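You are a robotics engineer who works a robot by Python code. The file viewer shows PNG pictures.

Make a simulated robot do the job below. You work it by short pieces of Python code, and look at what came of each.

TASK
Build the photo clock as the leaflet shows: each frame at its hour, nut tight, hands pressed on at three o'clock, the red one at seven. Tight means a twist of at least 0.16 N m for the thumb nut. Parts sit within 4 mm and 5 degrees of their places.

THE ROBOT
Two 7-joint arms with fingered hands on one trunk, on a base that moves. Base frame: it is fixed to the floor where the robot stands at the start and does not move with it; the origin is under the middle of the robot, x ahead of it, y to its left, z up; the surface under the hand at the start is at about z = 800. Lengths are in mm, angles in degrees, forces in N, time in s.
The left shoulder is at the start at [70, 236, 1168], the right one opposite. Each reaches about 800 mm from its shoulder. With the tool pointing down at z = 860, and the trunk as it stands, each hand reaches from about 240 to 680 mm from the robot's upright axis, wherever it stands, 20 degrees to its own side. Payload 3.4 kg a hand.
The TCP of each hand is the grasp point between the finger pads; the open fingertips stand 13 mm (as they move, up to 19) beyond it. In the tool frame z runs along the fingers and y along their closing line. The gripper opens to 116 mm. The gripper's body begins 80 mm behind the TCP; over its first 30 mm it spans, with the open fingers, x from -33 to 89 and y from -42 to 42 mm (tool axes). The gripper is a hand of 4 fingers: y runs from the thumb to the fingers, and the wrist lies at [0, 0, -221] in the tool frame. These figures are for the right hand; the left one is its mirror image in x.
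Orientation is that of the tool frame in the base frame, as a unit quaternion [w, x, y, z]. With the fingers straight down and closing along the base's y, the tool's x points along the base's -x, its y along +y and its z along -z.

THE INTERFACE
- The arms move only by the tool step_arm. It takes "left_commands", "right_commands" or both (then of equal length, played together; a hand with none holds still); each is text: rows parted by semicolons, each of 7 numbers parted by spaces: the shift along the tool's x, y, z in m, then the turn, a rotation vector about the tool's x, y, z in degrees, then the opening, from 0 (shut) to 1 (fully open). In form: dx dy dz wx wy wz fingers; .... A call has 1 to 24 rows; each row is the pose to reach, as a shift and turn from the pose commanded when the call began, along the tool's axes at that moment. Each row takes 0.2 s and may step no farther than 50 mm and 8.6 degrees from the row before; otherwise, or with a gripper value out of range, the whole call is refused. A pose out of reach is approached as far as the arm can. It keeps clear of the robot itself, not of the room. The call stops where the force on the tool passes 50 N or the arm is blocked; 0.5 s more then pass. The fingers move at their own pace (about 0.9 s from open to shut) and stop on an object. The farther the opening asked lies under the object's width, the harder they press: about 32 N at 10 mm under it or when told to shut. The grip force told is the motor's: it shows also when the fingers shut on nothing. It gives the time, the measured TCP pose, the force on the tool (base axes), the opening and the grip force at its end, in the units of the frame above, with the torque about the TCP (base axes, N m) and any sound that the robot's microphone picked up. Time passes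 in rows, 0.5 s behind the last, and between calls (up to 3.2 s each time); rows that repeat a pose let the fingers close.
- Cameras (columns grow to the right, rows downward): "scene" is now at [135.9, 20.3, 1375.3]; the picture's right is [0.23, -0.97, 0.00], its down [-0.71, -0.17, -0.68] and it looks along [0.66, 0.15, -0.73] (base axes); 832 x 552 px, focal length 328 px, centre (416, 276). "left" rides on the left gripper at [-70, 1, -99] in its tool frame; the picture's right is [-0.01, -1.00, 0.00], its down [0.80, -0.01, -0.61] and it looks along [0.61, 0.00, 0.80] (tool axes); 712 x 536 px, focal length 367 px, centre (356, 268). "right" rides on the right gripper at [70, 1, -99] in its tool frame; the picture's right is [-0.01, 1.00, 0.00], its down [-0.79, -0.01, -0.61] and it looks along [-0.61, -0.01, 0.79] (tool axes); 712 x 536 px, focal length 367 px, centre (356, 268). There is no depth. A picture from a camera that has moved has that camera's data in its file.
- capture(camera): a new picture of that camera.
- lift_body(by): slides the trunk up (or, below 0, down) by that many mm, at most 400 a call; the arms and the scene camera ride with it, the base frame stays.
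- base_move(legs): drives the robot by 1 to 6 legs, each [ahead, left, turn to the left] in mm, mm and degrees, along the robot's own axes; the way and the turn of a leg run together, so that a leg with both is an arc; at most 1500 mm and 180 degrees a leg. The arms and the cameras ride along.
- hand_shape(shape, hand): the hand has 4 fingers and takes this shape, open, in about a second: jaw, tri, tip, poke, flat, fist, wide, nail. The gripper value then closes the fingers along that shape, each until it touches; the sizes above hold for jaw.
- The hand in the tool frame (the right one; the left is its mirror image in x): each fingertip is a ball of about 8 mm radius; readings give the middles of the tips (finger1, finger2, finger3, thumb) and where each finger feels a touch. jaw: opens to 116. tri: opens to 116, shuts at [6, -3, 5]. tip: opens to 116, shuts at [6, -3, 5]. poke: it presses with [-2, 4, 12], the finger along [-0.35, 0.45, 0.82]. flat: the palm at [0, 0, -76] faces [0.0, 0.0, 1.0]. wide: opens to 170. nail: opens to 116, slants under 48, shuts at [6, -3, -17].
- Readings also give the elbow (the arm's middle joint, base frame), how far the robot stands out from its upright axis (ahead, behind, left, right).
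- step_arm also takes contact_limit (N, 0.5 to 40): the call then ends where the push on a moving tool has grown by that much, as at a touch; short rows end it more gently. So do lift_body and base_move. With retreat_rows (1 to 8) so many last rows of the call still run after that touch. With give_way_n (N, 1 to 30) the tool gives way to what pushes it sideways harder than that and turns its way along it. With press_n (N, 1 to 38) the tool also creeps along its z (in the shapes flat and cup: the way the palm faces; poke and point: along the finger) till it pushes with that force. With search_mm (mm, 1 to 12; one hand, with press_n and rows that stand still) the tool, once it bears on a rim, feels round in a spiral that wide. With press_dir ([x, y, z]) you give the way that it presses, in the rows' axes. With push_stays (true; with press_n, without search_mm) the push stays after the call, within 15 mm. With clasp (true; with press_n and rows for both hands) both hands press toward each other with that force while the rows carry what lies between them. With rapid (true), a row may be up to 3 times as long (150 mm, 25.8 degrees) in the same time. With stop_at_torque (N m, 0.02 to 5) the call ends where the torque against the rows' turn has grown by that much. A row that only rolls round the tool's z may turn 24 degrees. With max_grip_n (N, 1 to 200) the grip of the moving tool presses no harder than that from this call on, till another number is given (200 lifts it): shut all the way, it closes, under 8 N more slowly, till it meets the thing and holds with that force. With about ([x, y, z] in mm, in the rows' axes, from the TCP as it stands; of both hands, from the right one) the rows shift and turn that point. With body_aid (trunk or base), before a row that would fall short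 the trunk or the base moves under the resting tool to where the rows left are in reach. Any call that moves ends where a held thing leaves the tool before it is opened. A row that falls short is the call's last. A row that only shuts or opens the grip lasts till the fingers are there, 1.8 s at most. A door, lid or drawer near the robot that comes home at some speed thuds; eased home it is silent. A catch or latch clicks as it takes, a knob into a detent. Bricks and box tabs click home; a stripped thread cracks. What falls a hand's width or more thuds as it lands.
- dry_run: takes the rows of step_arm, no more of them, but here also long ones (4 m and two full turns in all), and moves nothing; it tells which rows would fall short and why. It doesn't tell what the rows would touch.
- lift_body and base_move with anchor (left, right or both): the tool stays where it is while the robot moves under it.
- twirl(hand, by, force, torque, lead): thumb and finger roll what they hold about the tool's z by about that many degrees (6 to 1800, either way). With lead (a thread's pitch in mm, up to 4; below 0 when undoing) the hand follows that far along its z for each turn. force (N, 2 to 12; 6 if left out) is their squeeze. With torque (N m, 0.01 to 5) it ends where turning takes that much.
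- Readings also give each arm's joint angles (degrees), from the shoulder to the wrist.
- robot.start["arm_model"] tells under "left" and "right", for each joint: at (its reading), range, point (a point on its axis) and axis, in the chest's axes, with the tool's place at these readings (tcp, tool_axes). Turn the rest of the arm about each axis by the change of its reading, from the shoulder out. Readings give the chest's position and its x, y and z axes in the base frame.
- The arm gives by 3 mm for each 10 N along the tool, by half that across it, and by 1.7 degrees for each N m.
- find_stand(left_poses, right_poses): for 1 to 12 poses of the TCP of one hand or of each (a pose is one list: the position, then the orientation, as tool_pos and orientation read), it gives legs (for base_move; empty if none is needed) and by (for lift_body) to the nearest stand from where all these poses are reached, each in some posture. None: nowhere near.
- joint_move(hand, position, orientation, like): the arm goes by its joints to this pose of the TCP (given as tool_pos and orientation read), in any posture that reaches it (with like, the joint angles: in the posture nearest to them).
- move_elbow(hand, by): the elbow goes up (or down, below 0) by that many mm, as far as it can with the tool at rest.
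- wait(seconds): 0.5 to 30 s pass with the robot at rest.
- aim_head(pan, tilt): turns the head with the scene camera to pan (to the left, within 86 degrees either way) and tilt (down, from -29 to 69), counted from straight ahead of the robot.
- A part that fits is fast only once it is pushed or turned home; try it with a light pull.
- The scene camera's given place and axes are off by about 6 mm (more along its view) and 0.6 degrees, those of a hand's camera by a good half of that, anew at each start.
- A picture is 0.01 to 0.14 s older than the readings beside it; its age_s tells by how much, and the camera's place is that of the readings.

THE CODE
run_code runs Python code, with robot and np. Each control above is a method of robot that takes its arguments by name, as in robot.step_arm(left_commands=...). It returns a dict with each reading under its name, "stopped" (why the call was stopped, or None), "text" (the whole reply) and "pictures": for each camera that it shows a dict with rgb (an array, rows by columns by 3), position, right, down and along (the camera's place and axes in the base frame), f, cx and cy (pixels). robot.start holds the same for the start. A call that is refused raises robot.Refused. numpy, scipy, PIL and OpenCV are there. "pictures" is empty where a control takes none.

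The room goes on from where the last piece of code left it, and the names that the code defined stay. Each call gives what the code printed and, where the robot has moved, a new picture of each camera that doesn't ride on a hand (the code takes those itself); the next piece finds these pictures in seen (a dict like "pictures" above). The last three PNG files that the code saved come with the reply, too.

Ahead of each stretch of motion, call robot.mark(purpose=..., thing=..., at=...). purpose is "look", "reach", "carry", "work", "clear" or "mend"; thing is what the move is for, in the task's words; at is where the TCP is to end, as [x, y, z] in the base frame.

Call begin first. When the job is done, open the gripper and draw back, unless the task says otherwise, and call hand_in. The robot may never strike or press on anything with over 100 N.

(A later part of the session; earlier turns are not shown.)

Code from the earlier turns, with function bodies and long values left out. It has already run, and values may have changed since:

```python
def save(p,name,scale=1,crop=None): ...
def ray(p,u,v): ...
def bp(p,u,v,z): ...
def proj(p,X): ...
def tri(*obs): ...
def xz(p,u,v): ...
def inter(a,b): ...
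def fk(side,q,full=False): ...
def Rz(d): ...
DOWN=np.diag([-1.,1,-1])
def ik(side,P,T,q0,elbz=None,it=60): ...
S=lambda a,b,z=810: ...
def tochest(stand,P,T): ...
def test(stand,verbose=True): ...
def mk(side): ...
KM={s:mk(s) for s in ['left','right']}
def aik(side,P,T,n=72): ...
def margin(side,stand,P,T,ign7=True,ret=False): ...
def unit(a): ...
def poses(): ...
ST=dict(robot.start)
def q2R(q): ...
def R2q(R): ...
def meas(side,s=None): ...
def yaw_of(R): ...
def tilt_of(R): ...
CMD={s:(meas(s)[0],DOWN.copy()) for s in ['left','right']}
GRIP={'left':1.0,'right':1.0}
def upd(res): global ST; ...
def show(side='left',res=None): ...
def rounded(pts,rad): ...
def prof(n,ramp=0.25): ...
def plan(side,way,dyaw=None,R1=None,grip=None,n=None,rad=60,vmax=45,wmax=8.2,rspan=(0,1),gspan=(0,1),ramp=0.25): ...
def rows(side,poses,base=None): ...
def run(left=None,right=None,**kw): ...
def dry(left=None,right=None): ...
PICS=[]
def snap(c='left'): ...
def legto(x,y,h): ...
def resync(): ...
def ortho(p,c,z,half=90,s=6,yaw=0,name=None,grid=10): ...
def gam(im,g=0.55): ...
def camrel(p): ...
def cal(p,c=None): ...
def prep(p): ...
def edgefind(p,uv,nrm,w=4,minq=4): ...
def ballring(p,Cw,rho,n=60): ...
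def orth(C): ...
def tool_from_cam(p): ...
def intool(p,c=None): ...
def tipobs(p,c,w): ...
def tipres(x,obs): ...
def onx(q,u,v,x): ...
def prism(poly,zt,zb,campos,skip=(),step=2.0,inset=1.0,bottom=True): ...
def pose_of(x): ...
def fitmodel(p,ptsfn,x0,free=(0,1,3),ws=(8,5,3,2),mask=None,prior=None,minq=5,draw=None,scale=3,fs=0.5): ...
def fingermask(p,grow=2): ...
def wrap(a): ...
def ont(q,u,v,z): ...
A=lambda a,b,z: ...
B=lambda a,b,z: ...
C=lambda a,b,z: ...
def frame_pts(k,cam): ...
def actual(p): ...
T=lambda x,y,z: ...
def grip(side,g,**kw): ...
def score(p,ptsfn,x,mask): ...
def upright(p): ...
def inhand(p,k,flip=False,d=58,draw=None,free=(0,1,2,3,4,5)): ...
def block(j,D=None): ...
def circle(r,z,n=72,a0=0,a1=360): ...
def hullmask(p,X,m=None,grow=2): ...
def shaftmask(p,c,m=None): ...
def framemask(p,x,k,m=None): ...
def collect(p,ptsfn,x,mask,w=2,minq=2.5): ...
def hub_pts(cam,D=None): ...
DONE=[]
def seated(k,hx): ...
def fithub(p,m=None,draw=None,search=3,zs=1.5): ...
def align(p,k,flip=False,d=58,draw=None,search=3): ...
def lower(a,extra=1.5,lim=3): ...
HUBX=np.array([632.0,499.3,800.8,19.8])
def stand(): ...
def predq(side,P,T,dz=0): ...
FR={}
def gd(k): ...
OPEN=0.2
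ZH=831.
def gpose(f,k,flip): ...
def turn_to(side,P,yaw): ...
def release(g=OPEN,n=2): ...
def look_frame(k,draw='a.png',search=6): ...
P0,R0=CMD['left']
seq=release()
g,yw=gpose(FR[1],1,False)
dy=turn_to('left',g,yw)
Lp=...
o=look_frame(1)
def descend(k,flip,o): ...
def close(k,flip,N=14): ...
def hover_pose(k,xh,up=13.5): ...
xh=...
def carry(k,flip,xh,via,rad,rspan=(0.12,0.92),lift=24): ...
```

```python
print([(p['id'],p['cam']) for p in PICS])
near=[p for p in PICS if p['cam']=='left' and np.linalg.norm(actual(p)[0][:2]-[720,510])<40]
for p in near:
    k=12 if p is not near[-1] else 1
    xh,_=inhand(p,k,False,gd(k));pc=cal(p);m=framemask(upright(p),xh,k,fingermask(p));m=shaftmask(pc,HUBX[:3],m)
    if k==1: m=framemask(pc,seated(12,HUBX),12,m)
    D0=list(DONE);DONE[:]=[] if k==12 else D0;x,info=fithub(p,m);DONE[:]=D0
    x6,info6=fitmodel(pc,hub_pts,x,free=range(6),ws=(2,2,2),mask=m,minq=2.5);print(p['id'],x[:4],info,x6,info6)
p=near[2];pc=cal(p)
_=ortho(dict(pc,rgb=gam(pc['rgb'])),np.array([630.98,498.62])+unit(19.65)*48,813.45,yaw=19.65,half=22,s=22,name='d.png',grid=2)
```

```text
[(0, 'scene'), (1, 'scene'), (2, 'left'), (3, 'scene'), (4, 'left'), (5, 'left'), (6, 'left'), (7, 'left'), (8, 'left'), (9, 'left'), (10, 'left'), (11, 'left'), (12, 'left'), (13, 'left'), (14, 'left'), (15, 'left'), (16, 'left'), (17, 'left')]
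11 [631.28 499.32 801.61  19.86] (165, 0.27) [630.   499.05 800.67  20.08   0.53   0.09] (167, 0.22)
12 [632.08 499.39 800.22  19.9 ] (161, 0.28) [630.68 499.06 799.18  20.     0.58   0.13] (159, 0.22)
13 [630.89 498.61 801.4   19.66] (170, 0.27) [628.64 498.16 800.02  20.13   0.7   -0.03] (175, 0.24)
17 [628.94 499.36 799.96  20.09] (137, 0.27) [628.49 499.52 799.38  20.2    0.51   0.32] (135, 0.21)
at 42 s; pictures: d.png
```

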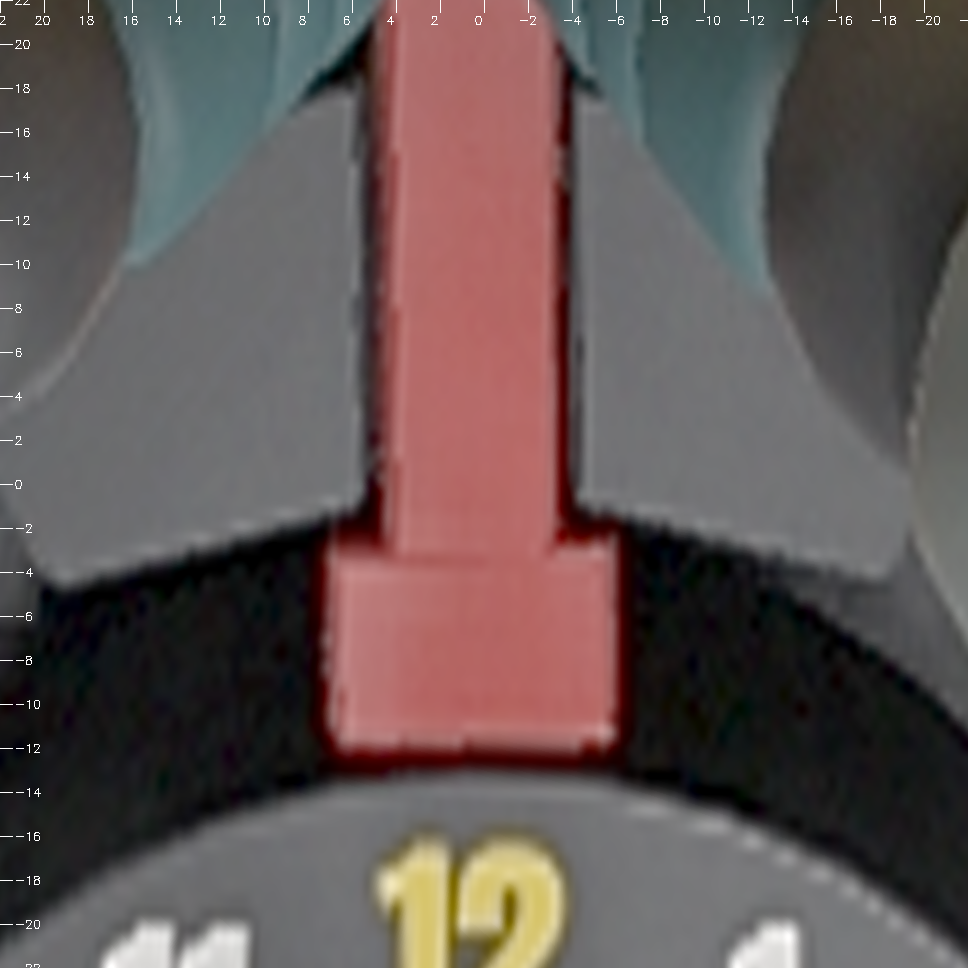

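```python
HUBX=np.array([630.0,499.2,800.3,20.15]);RT=35.8
def align(p,k,flip=False,d=58,draw=None,search=3):
    xh,i1=inhand(p,k,flip,d);m=framemask(upright(p),xh,k,fingermask(p))
    hx,i2=fithub(p,m,draw,search);y0=hx[3]
    if abs(hx[3]-HUBX[3])<0.7:
        pc=cal(p);m2=shaftmask(pc,hx[:3],m)
        for j in DONE: m2=framemask(pc,seated(j,hx),j,m2)
        hx[3]=HUBX[3]*.75+hx[3]*.25
        hx,i2=fitmodel(pc,hub_pts,hx,free=(0,1,2),ws=(2,2),mask=m2,minq=2.5,prior={2:1.5})
    P,R=actual(p);U=R@DOWN
    t,Rf=pose_of(xh);tw=P+U@t;Rw=U@Rf;fy=np.degrees(np.arctan2(Rw[1,0],Rw[0,0]))
    ty=hx[3]-30*k;dy=wrap(ty-fy);ref=tw+Rw@[18,0,3]
    want=np.r_[hx[:2]+unit(ty)*((35.8 if flip else 35.35)+18)+unit(ty+90)*(0 if flip else .25),hx[2]+3]
    e=Rz(-ty)@(ref-want);dP=(want-Rz(dy)@(ref-P))-P
    print('held',xh,i1,'hub',hx[:4],'(free yaw %.2f)'%y0,i2,'\n  off: radial %.2f side %.2f high %.2f yaw %.2f pitch %.2f'%(*e,-dy,np.degrees(np.arcsin(Rw[2,0]))),'tool',P,'dP',dP)
    return dict(dP=dP,dy=dy,e=e,hx=hx,xh=xh,ok=i1[1]<.5 and i2[1]<.5 and i2[0]>50)
a=align(PICS[-1],1,False,gd(1))
def lower(a,extra=1.0,lim=3):
    P0,R0=CMD['left'];h=-a['dP'][2];R1=Rz(a['dy'])@R0;xy=np.r_[a['dP'][:2],0];g=GRIP['left']
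    z0=max(0,h-12);zs=[z0*.4,z0*.8,z0]+list(np.linspace(z0+2,h+extra,5))
    if np.linalg.norm(xy)<2: zs=zs[1:]
    seq=[(P0+xy-[0,0,z],R1,g) for z in zs]
    res=run(seq,contact_limit=lim)
    if res['stopped']:
        n=int(res['stopped'].split('row ')[1].split()[0]);P=meas('left')[0]
        CMD['left']=(np.r_[seq[-1][0][:2],np.clip(P[2],seq[n-1][0][2],seq[0][0][2])],R1)
    return res
lower(a);show()
p=snap();a=align(p,1,False,gd(1),draw='c.png')
```

```text
held [-53.67  -0.53 -13.12   0.81  -0.35  -0.2 ] (129, 0.18) hub [628.63 499.45 799.8   20.13] (free yaw 20.09) (137, 0.27) 
  off: radial 4.69 side 0.32 high 15.41 yaw -0.79 pitch 0.18 tool [720.98 483.25 828.11] dP [ -4.59   0.98 -15.41]
STOPPED stopped in row 3 (left hand): the force on the tool changed by as much as was asked; the commanded pose now lies on the row's line, as far along as the tool got
t 43.1 stopped: stopped in row 3 (left hand): the force on the tool changed by as much as was asked; the commanded pose now lies on the row's line, as far along as the tool got | pos [716.  485.1 826.8] yaw -10.33 tilt 0.41 F [0.0, 0.4, 0.2] T [-0.01, -0.01, -0.01] w 5.0 g 14.0
   q [64.9, 106.0, -86.7, 88.6, -82.2, 69.7, -98.8] elbow [431.9, 463.5, 1152.0] chest [229.6, -0.8, 1130.5] tips [[-19.5, 10.2, 4.7], [19.2, 8.4, 3.5], [19.5, -8.7, 4.6], [-18.5, -9.2, 3.2]]
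    {'left_touch': [[-19.4, 5.1, 4.0], [18.8, 3.6, 3.8], [18.2, -4.7, 4.5], [-18.5, -2.5, 4.5]], "left joints allow a turn about the tool's z of": [70.0, -270.0], 'stopped in row 3 (left hand)': "the force on the tool changed by as much as was asked; the commanded pose now lies on the row's line, as far along as the tool got"}
held [-53.67  -0.53 -13.09   0.81  -0.32  -0.2 ] (128, 0.18) hub [628.56 499.56 799.5   20.14] (free yaw 20.10) (129, 0.22) 
  off: radial -0.05 side -1.24 high 14.81 yaw 0.22 pitch 0.22 tool [716.07 483.27 827.23] dP [  0.24   1.08 -14.81]
at 43 s; pictures: scene, c.png
```

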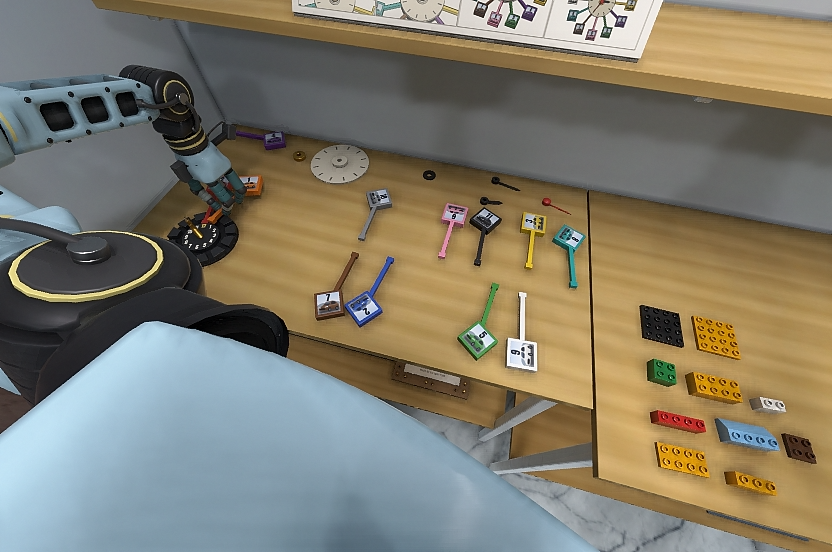

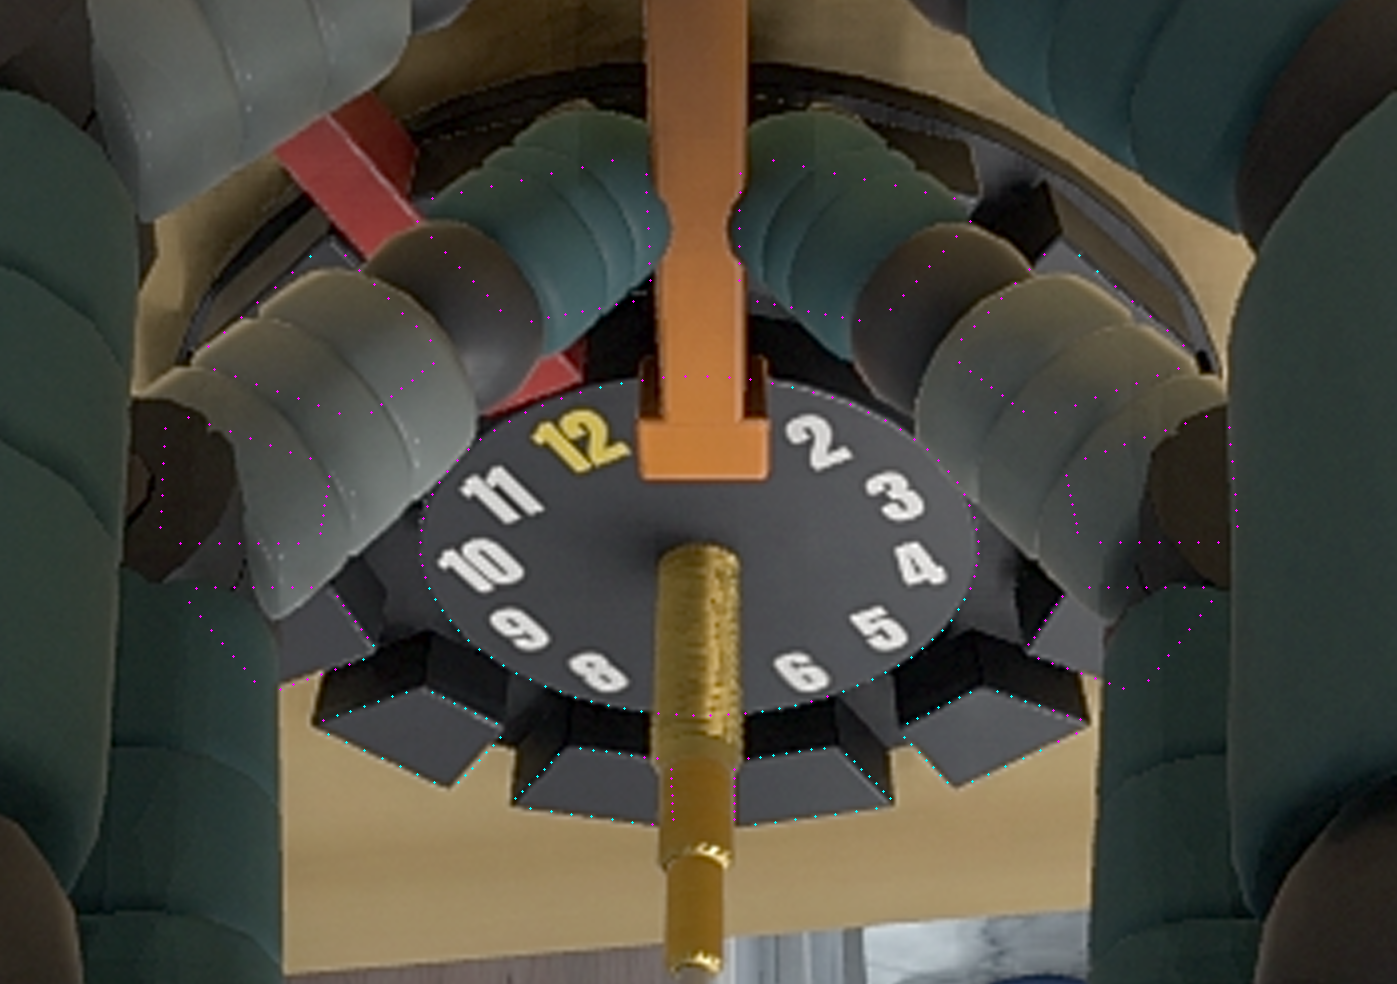

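```python
def nudge(a,up=11.5,n=2):
    P0,R0=CMD['left'];dz=min(0,a['dP'][2]+up)
    return run(plan('left',[P0+[a['dP'][0],a['dP'][1],dz]],dyaw=a['dy'],n=n))
nudge(a);show()
p=snap();a=align(p,1,False,gd(1))
if abs(a['e'][1])<0.7 and abs(a['e'][0])<1:
    lower(a,lim=4);show();p=snap();a=align(p,1,False,gd(1),draw='c.png')
```

```text
t 44.1 stopped: None | pos [715.5 485.1 826.4] yaw -10.78 tilt 0.58 F [1.3, -0.5, 8.1] T [0.04, 0.22, 0.01] w 5.1 g 14.1
   q [64.7, 105.6, -86.7, 88.0, -82.1, 69.8, -99.4] elbow [430.0, 463.4, 1152.7] chest [228.3, -1.8, 1131.3] tips [[-19.5, 10.2, 4.7], [19.2, 8.4, 3.5], [19.5, -8.7, 4.6], [-18.5, -9.2, 3.2]]
    {'left_touch': [[-18.9, 5.8, 4.5], [19.3, 6.5, 6.1], [20.3, -4.8, 5.6], [-18.9, -3.1, 3.8]], "left joints allow a turn about the tool's z of": [70.0, -270.0]}
held [-53.67  -0.52 -13.03   0.8   -0.24  -0.15] (129, 0.17) hub [629.71 501.52 798.47  20.14] (free yaw 20.10) (132, 0.22) 
  off: radial -0.80 side -1.02 high 14.46 yaw -0.22 pitch -0.13 tool [716.51 485.29 825.66] dP [  0.99   1.   -14.46]
at 44 s; pictures: scene
```

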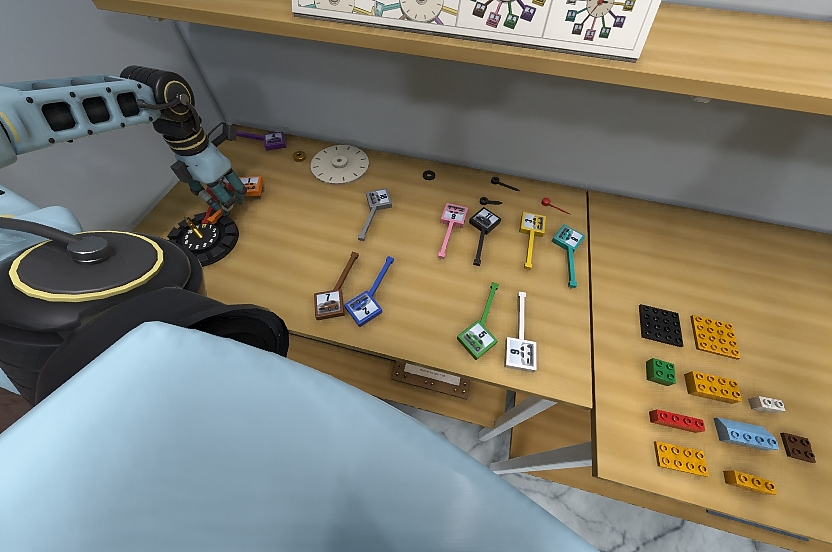

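```python
save(gam(PICS[-1]['rgb'],.45),'a.png',6,(230,230,490,420))
save(gam(PICS[17]['rgb'],.45),'b.png',6,(230,230,490,420))
save(gam(PICS[12]['rgb'],.45),'c.png',6,(230,230,490,420))
```

```text
at 44 s; pictures: a.png, b.png, c.png
```

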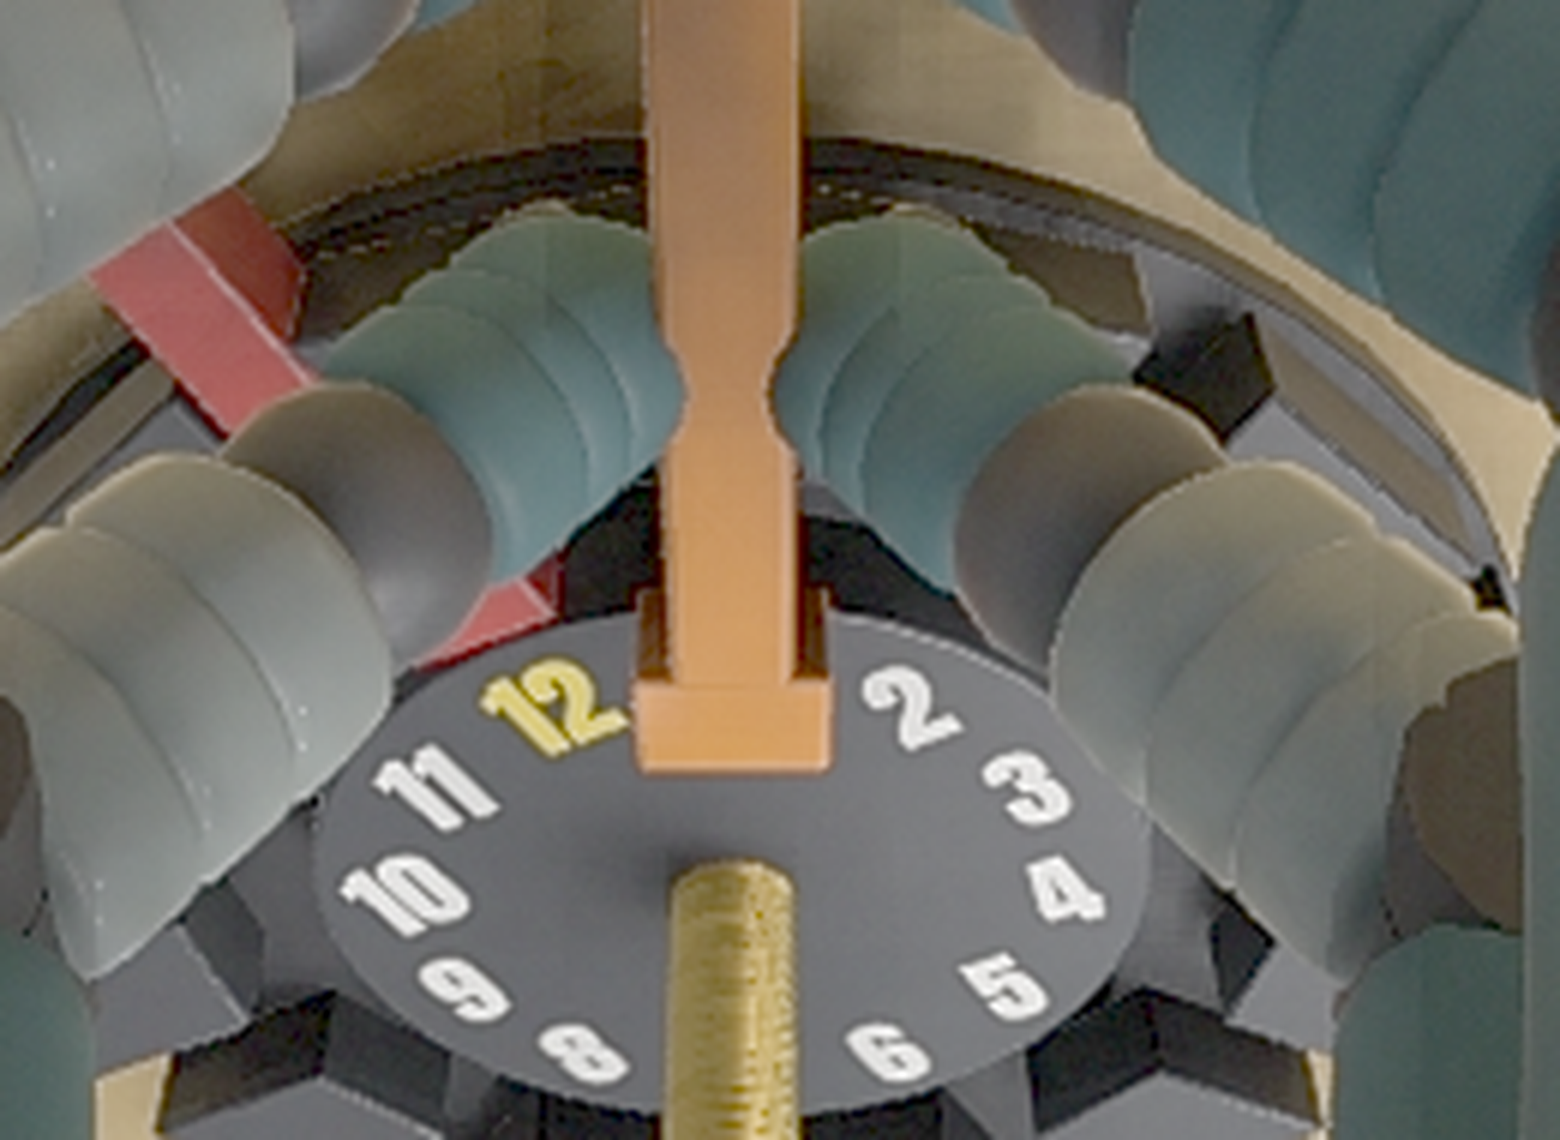

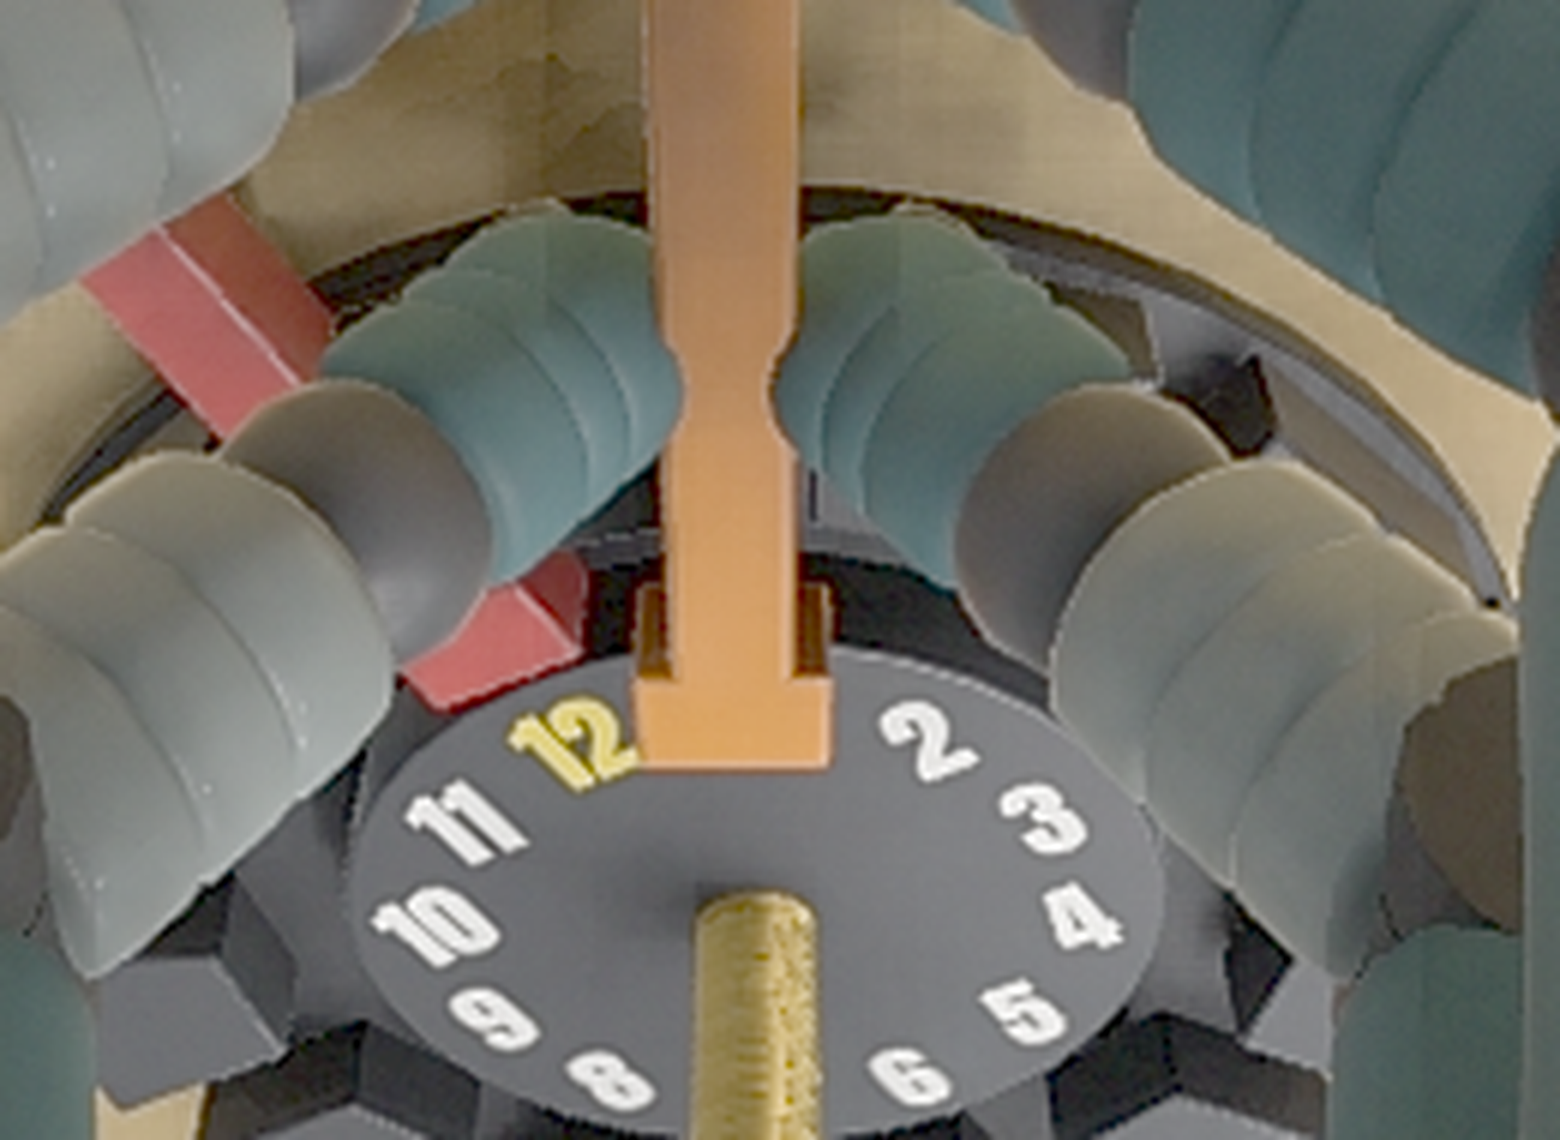

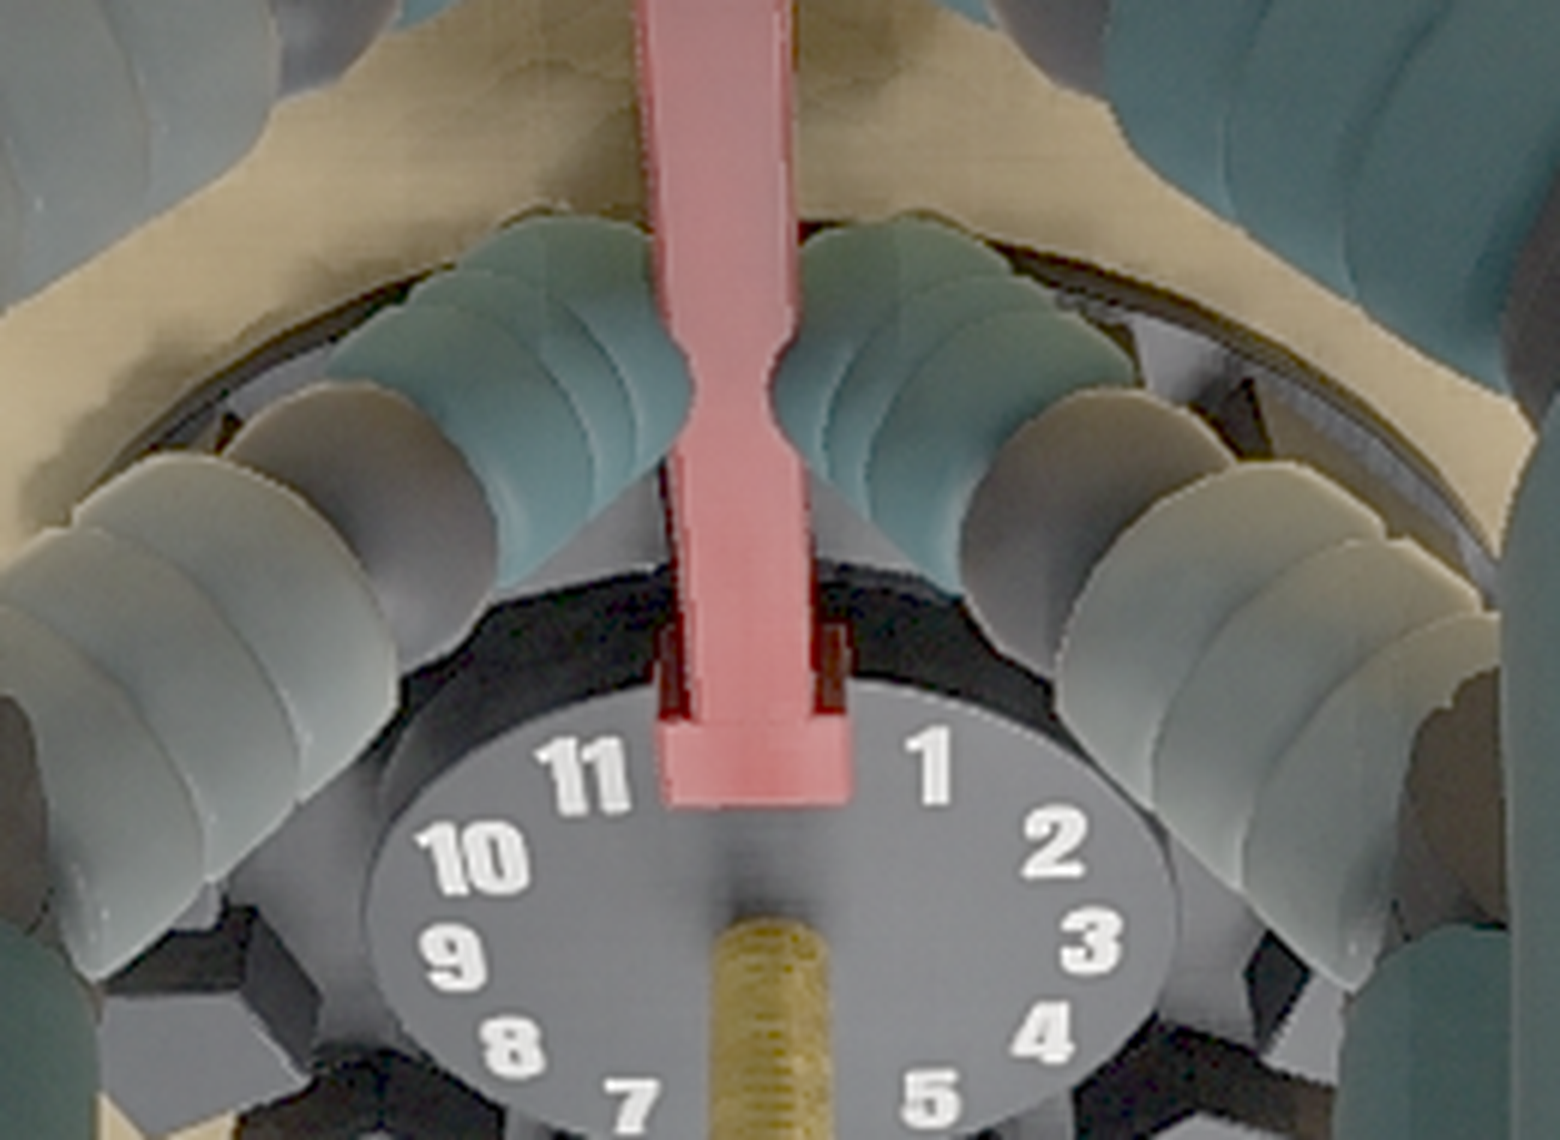

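```python
P0,R0=CMD['left'];print(P0)
run(plan('left',[P0+np.r_[unit(-9.85)*1.3,3.8]],n=2));show()
p=snap();a=align(p,1,False,gd(1))
```

```text
[715.57 485.19 823.49]
t 45.0 stopped: None | pos [716.2 484.4 825.8] yaw -10.78 tilt 0.58 F [-0.2, 0.4, 0.7] T [-0.01, 0.03, 0.04] w 5.1 g 13.8
   q [64.7, 105.6, -86.5, 88.1, -82.1, 70.0, -99.4] elbow [430.0, 463.4, 1152.7] chest [229.8, -1.0, 1130.5] tips [[-19.5, 10.2, 4.7], [19.2, 8.4, 3.5], [19.5, -8.7, 4.6], [-18.5, -9.2, 3.2]]
    {'left_touch': [[-19.1, 5.9, 4.2], [19.3, 4.0, 4.9], [19.1, -4.3, 4.6], [-19.2, -3.0, 4.4]], "left joints allow a turn about the tool's z of": [70.0, -270.0]}
held [-53.66  -0.54 -13.03   0.82  -0.27  -0.15] (129, 0.18) hub [629.17 501.63 800.17  20.18] (free yaw 20.25) (131, 0.23) 
  off: radial 0.16 side -0.80 high 14.55 yaw -0.27 pitch -0.09 tool [716.95 485.48 827.44] dP [  0.01   0.98 -14.55]
at 45 s; pictures: scene
```

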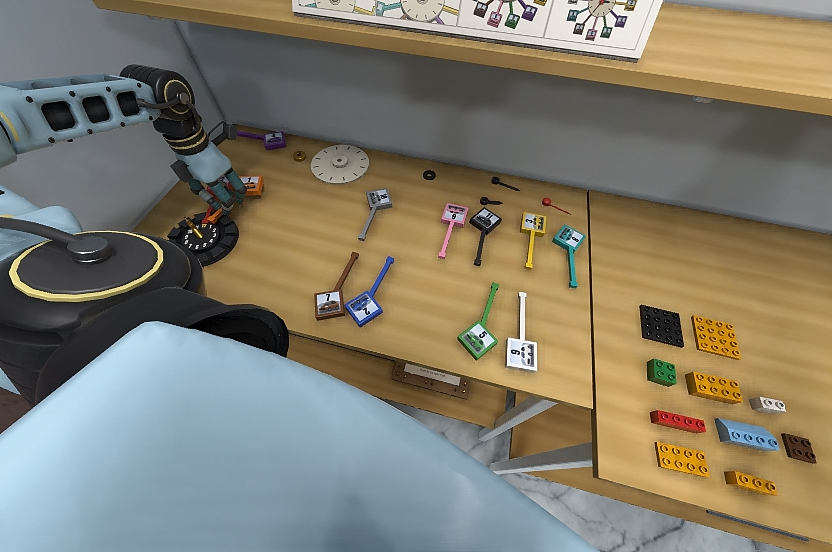

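```python
HUBX[:2]=[629.4,500.8]
a['dP'][:2]+=unit(-9.85)*1.1
lower(a,lim=5);show();p=snap();a=align(p,1,False,gd(1),draw='c.png')
```

```text
STOPPED stopped in row 7 (left hand): the force on the tool changed by as much as was asked; the commanded pose now lies on the row's line, as far along as the tool got
t 46.8 stopped: stopped in row 7 (left hand): the force on the tool changed by as much as was asked; the commanded pose now lies on the row's line, as far along as the tool got | pos [719.2 484.8 820.9] yaw -10.56 tilt 0.32 F [3.3, -0.5, 0.2] T [0.02, 0.03, 0.02] w 5.5 g 14.1
   q [64.1, 104.9, -87.0, 87.2, -81.7, 68.7, -99.4] elbow [434.0, 464.5, 1154.0] chest [230.1, -1.5, 1130.5] tips [[-19.5, 10.2, 4.7], [19.2, 8.4, 3.5], [19.5, -8.7, 4.6], [-18.5, -9.2, 3.2]]
    {'left_touch': [[-18.4, 5.3, 3.1], [19.6, 4.1, 3.6], [19.3, -4.5, 4.7], [-18.3, -2.8, 4.4]], "left joints allow a turn about the tool's z of": [70.0, -270.0], 'stopped in row 7 (left hand)': "the force on the tool changed by as much as was asked; the commanded pose now lies on the row's line, as far along as the tool got"}
held [-53.64  -0.73 -13.04   0.89  -0.35  -0.64] (128, 0.22) hub [629.47 499.96 799.82  20.12] (free yaw 20.05) (142, 0.27) 
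  off: radial 2.22 side 0.14 high 7.88 yaw 0.27 pitch 0.17 tool [719.46 484.74 820.52] dP [-2.24  0.08 -7.88]
at 47 s; pictures: scene, c.png
```

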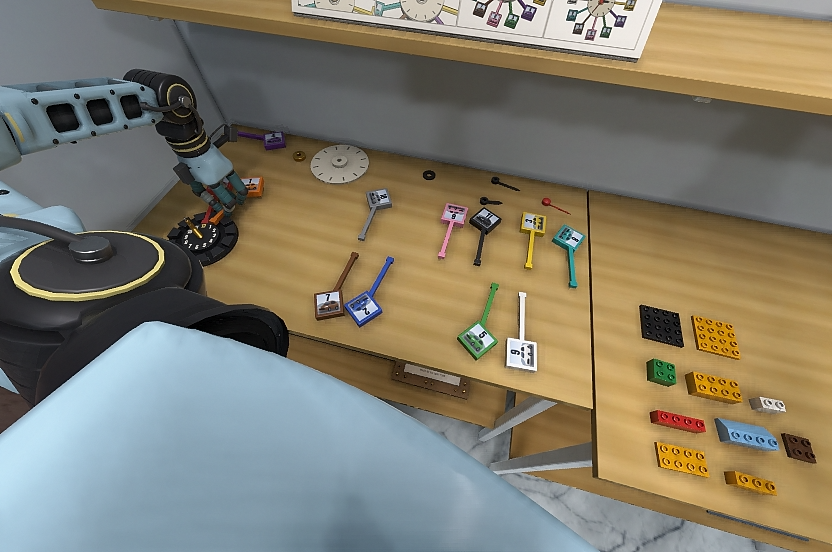

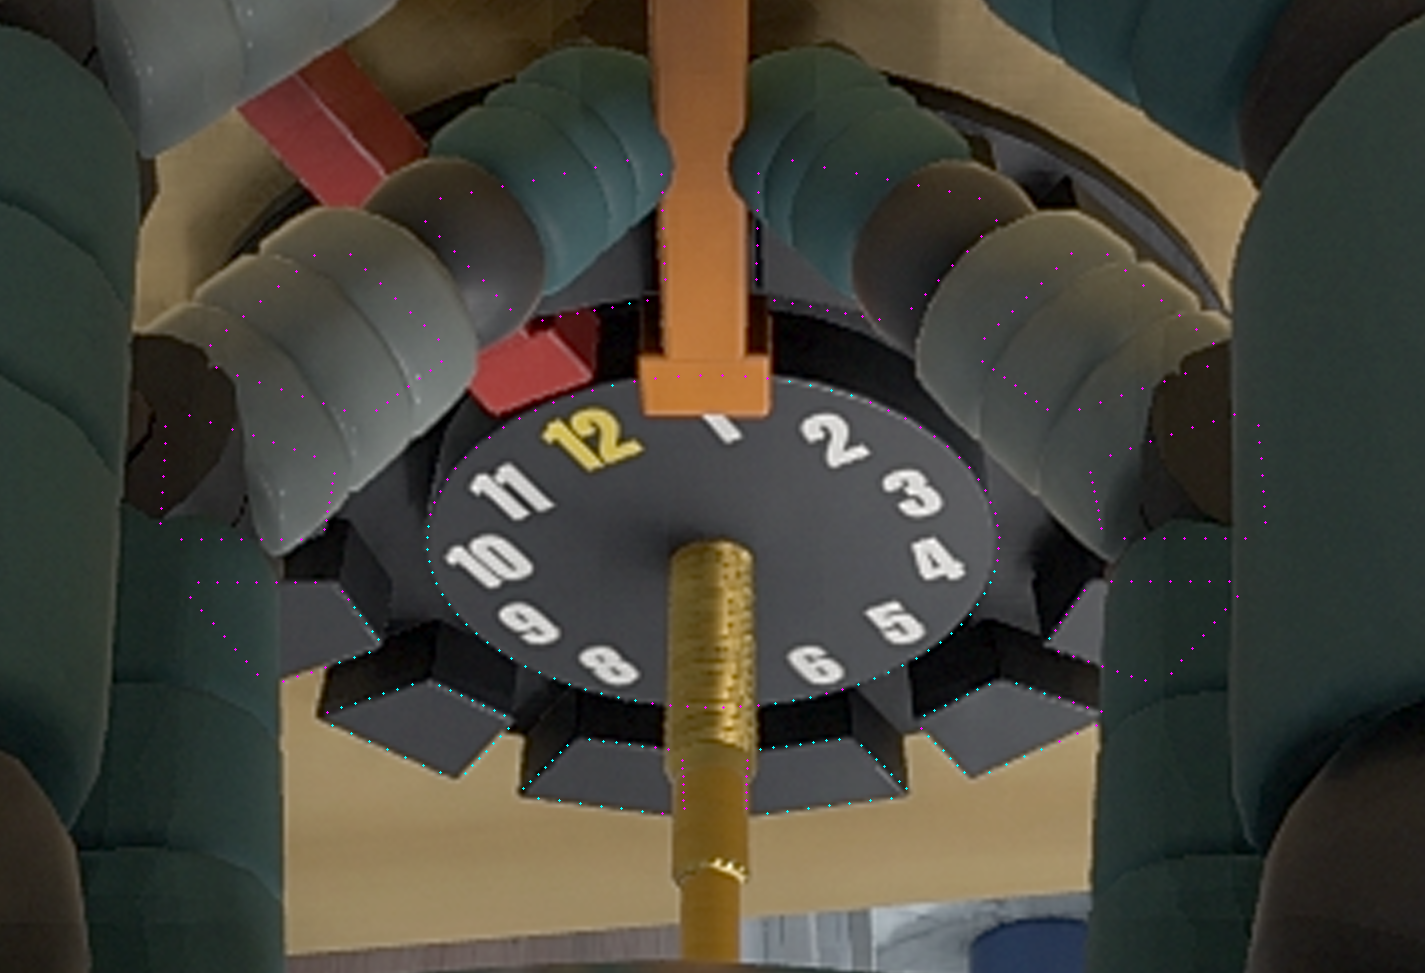

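```python
print(len(PICS))
save(gam(PICS[-1]['rgb'],.45),'a.png',6,(230,230,490,420))
save(gam(PICS[-2]['rgb'],.45),'b.png',6,(230,230,490,420))
pr=snap('scene');save(pr,'c.png',10,(160,160,280,280))
```

```text
22
at 47 s; pictures: a.png, b.png, c.png
```

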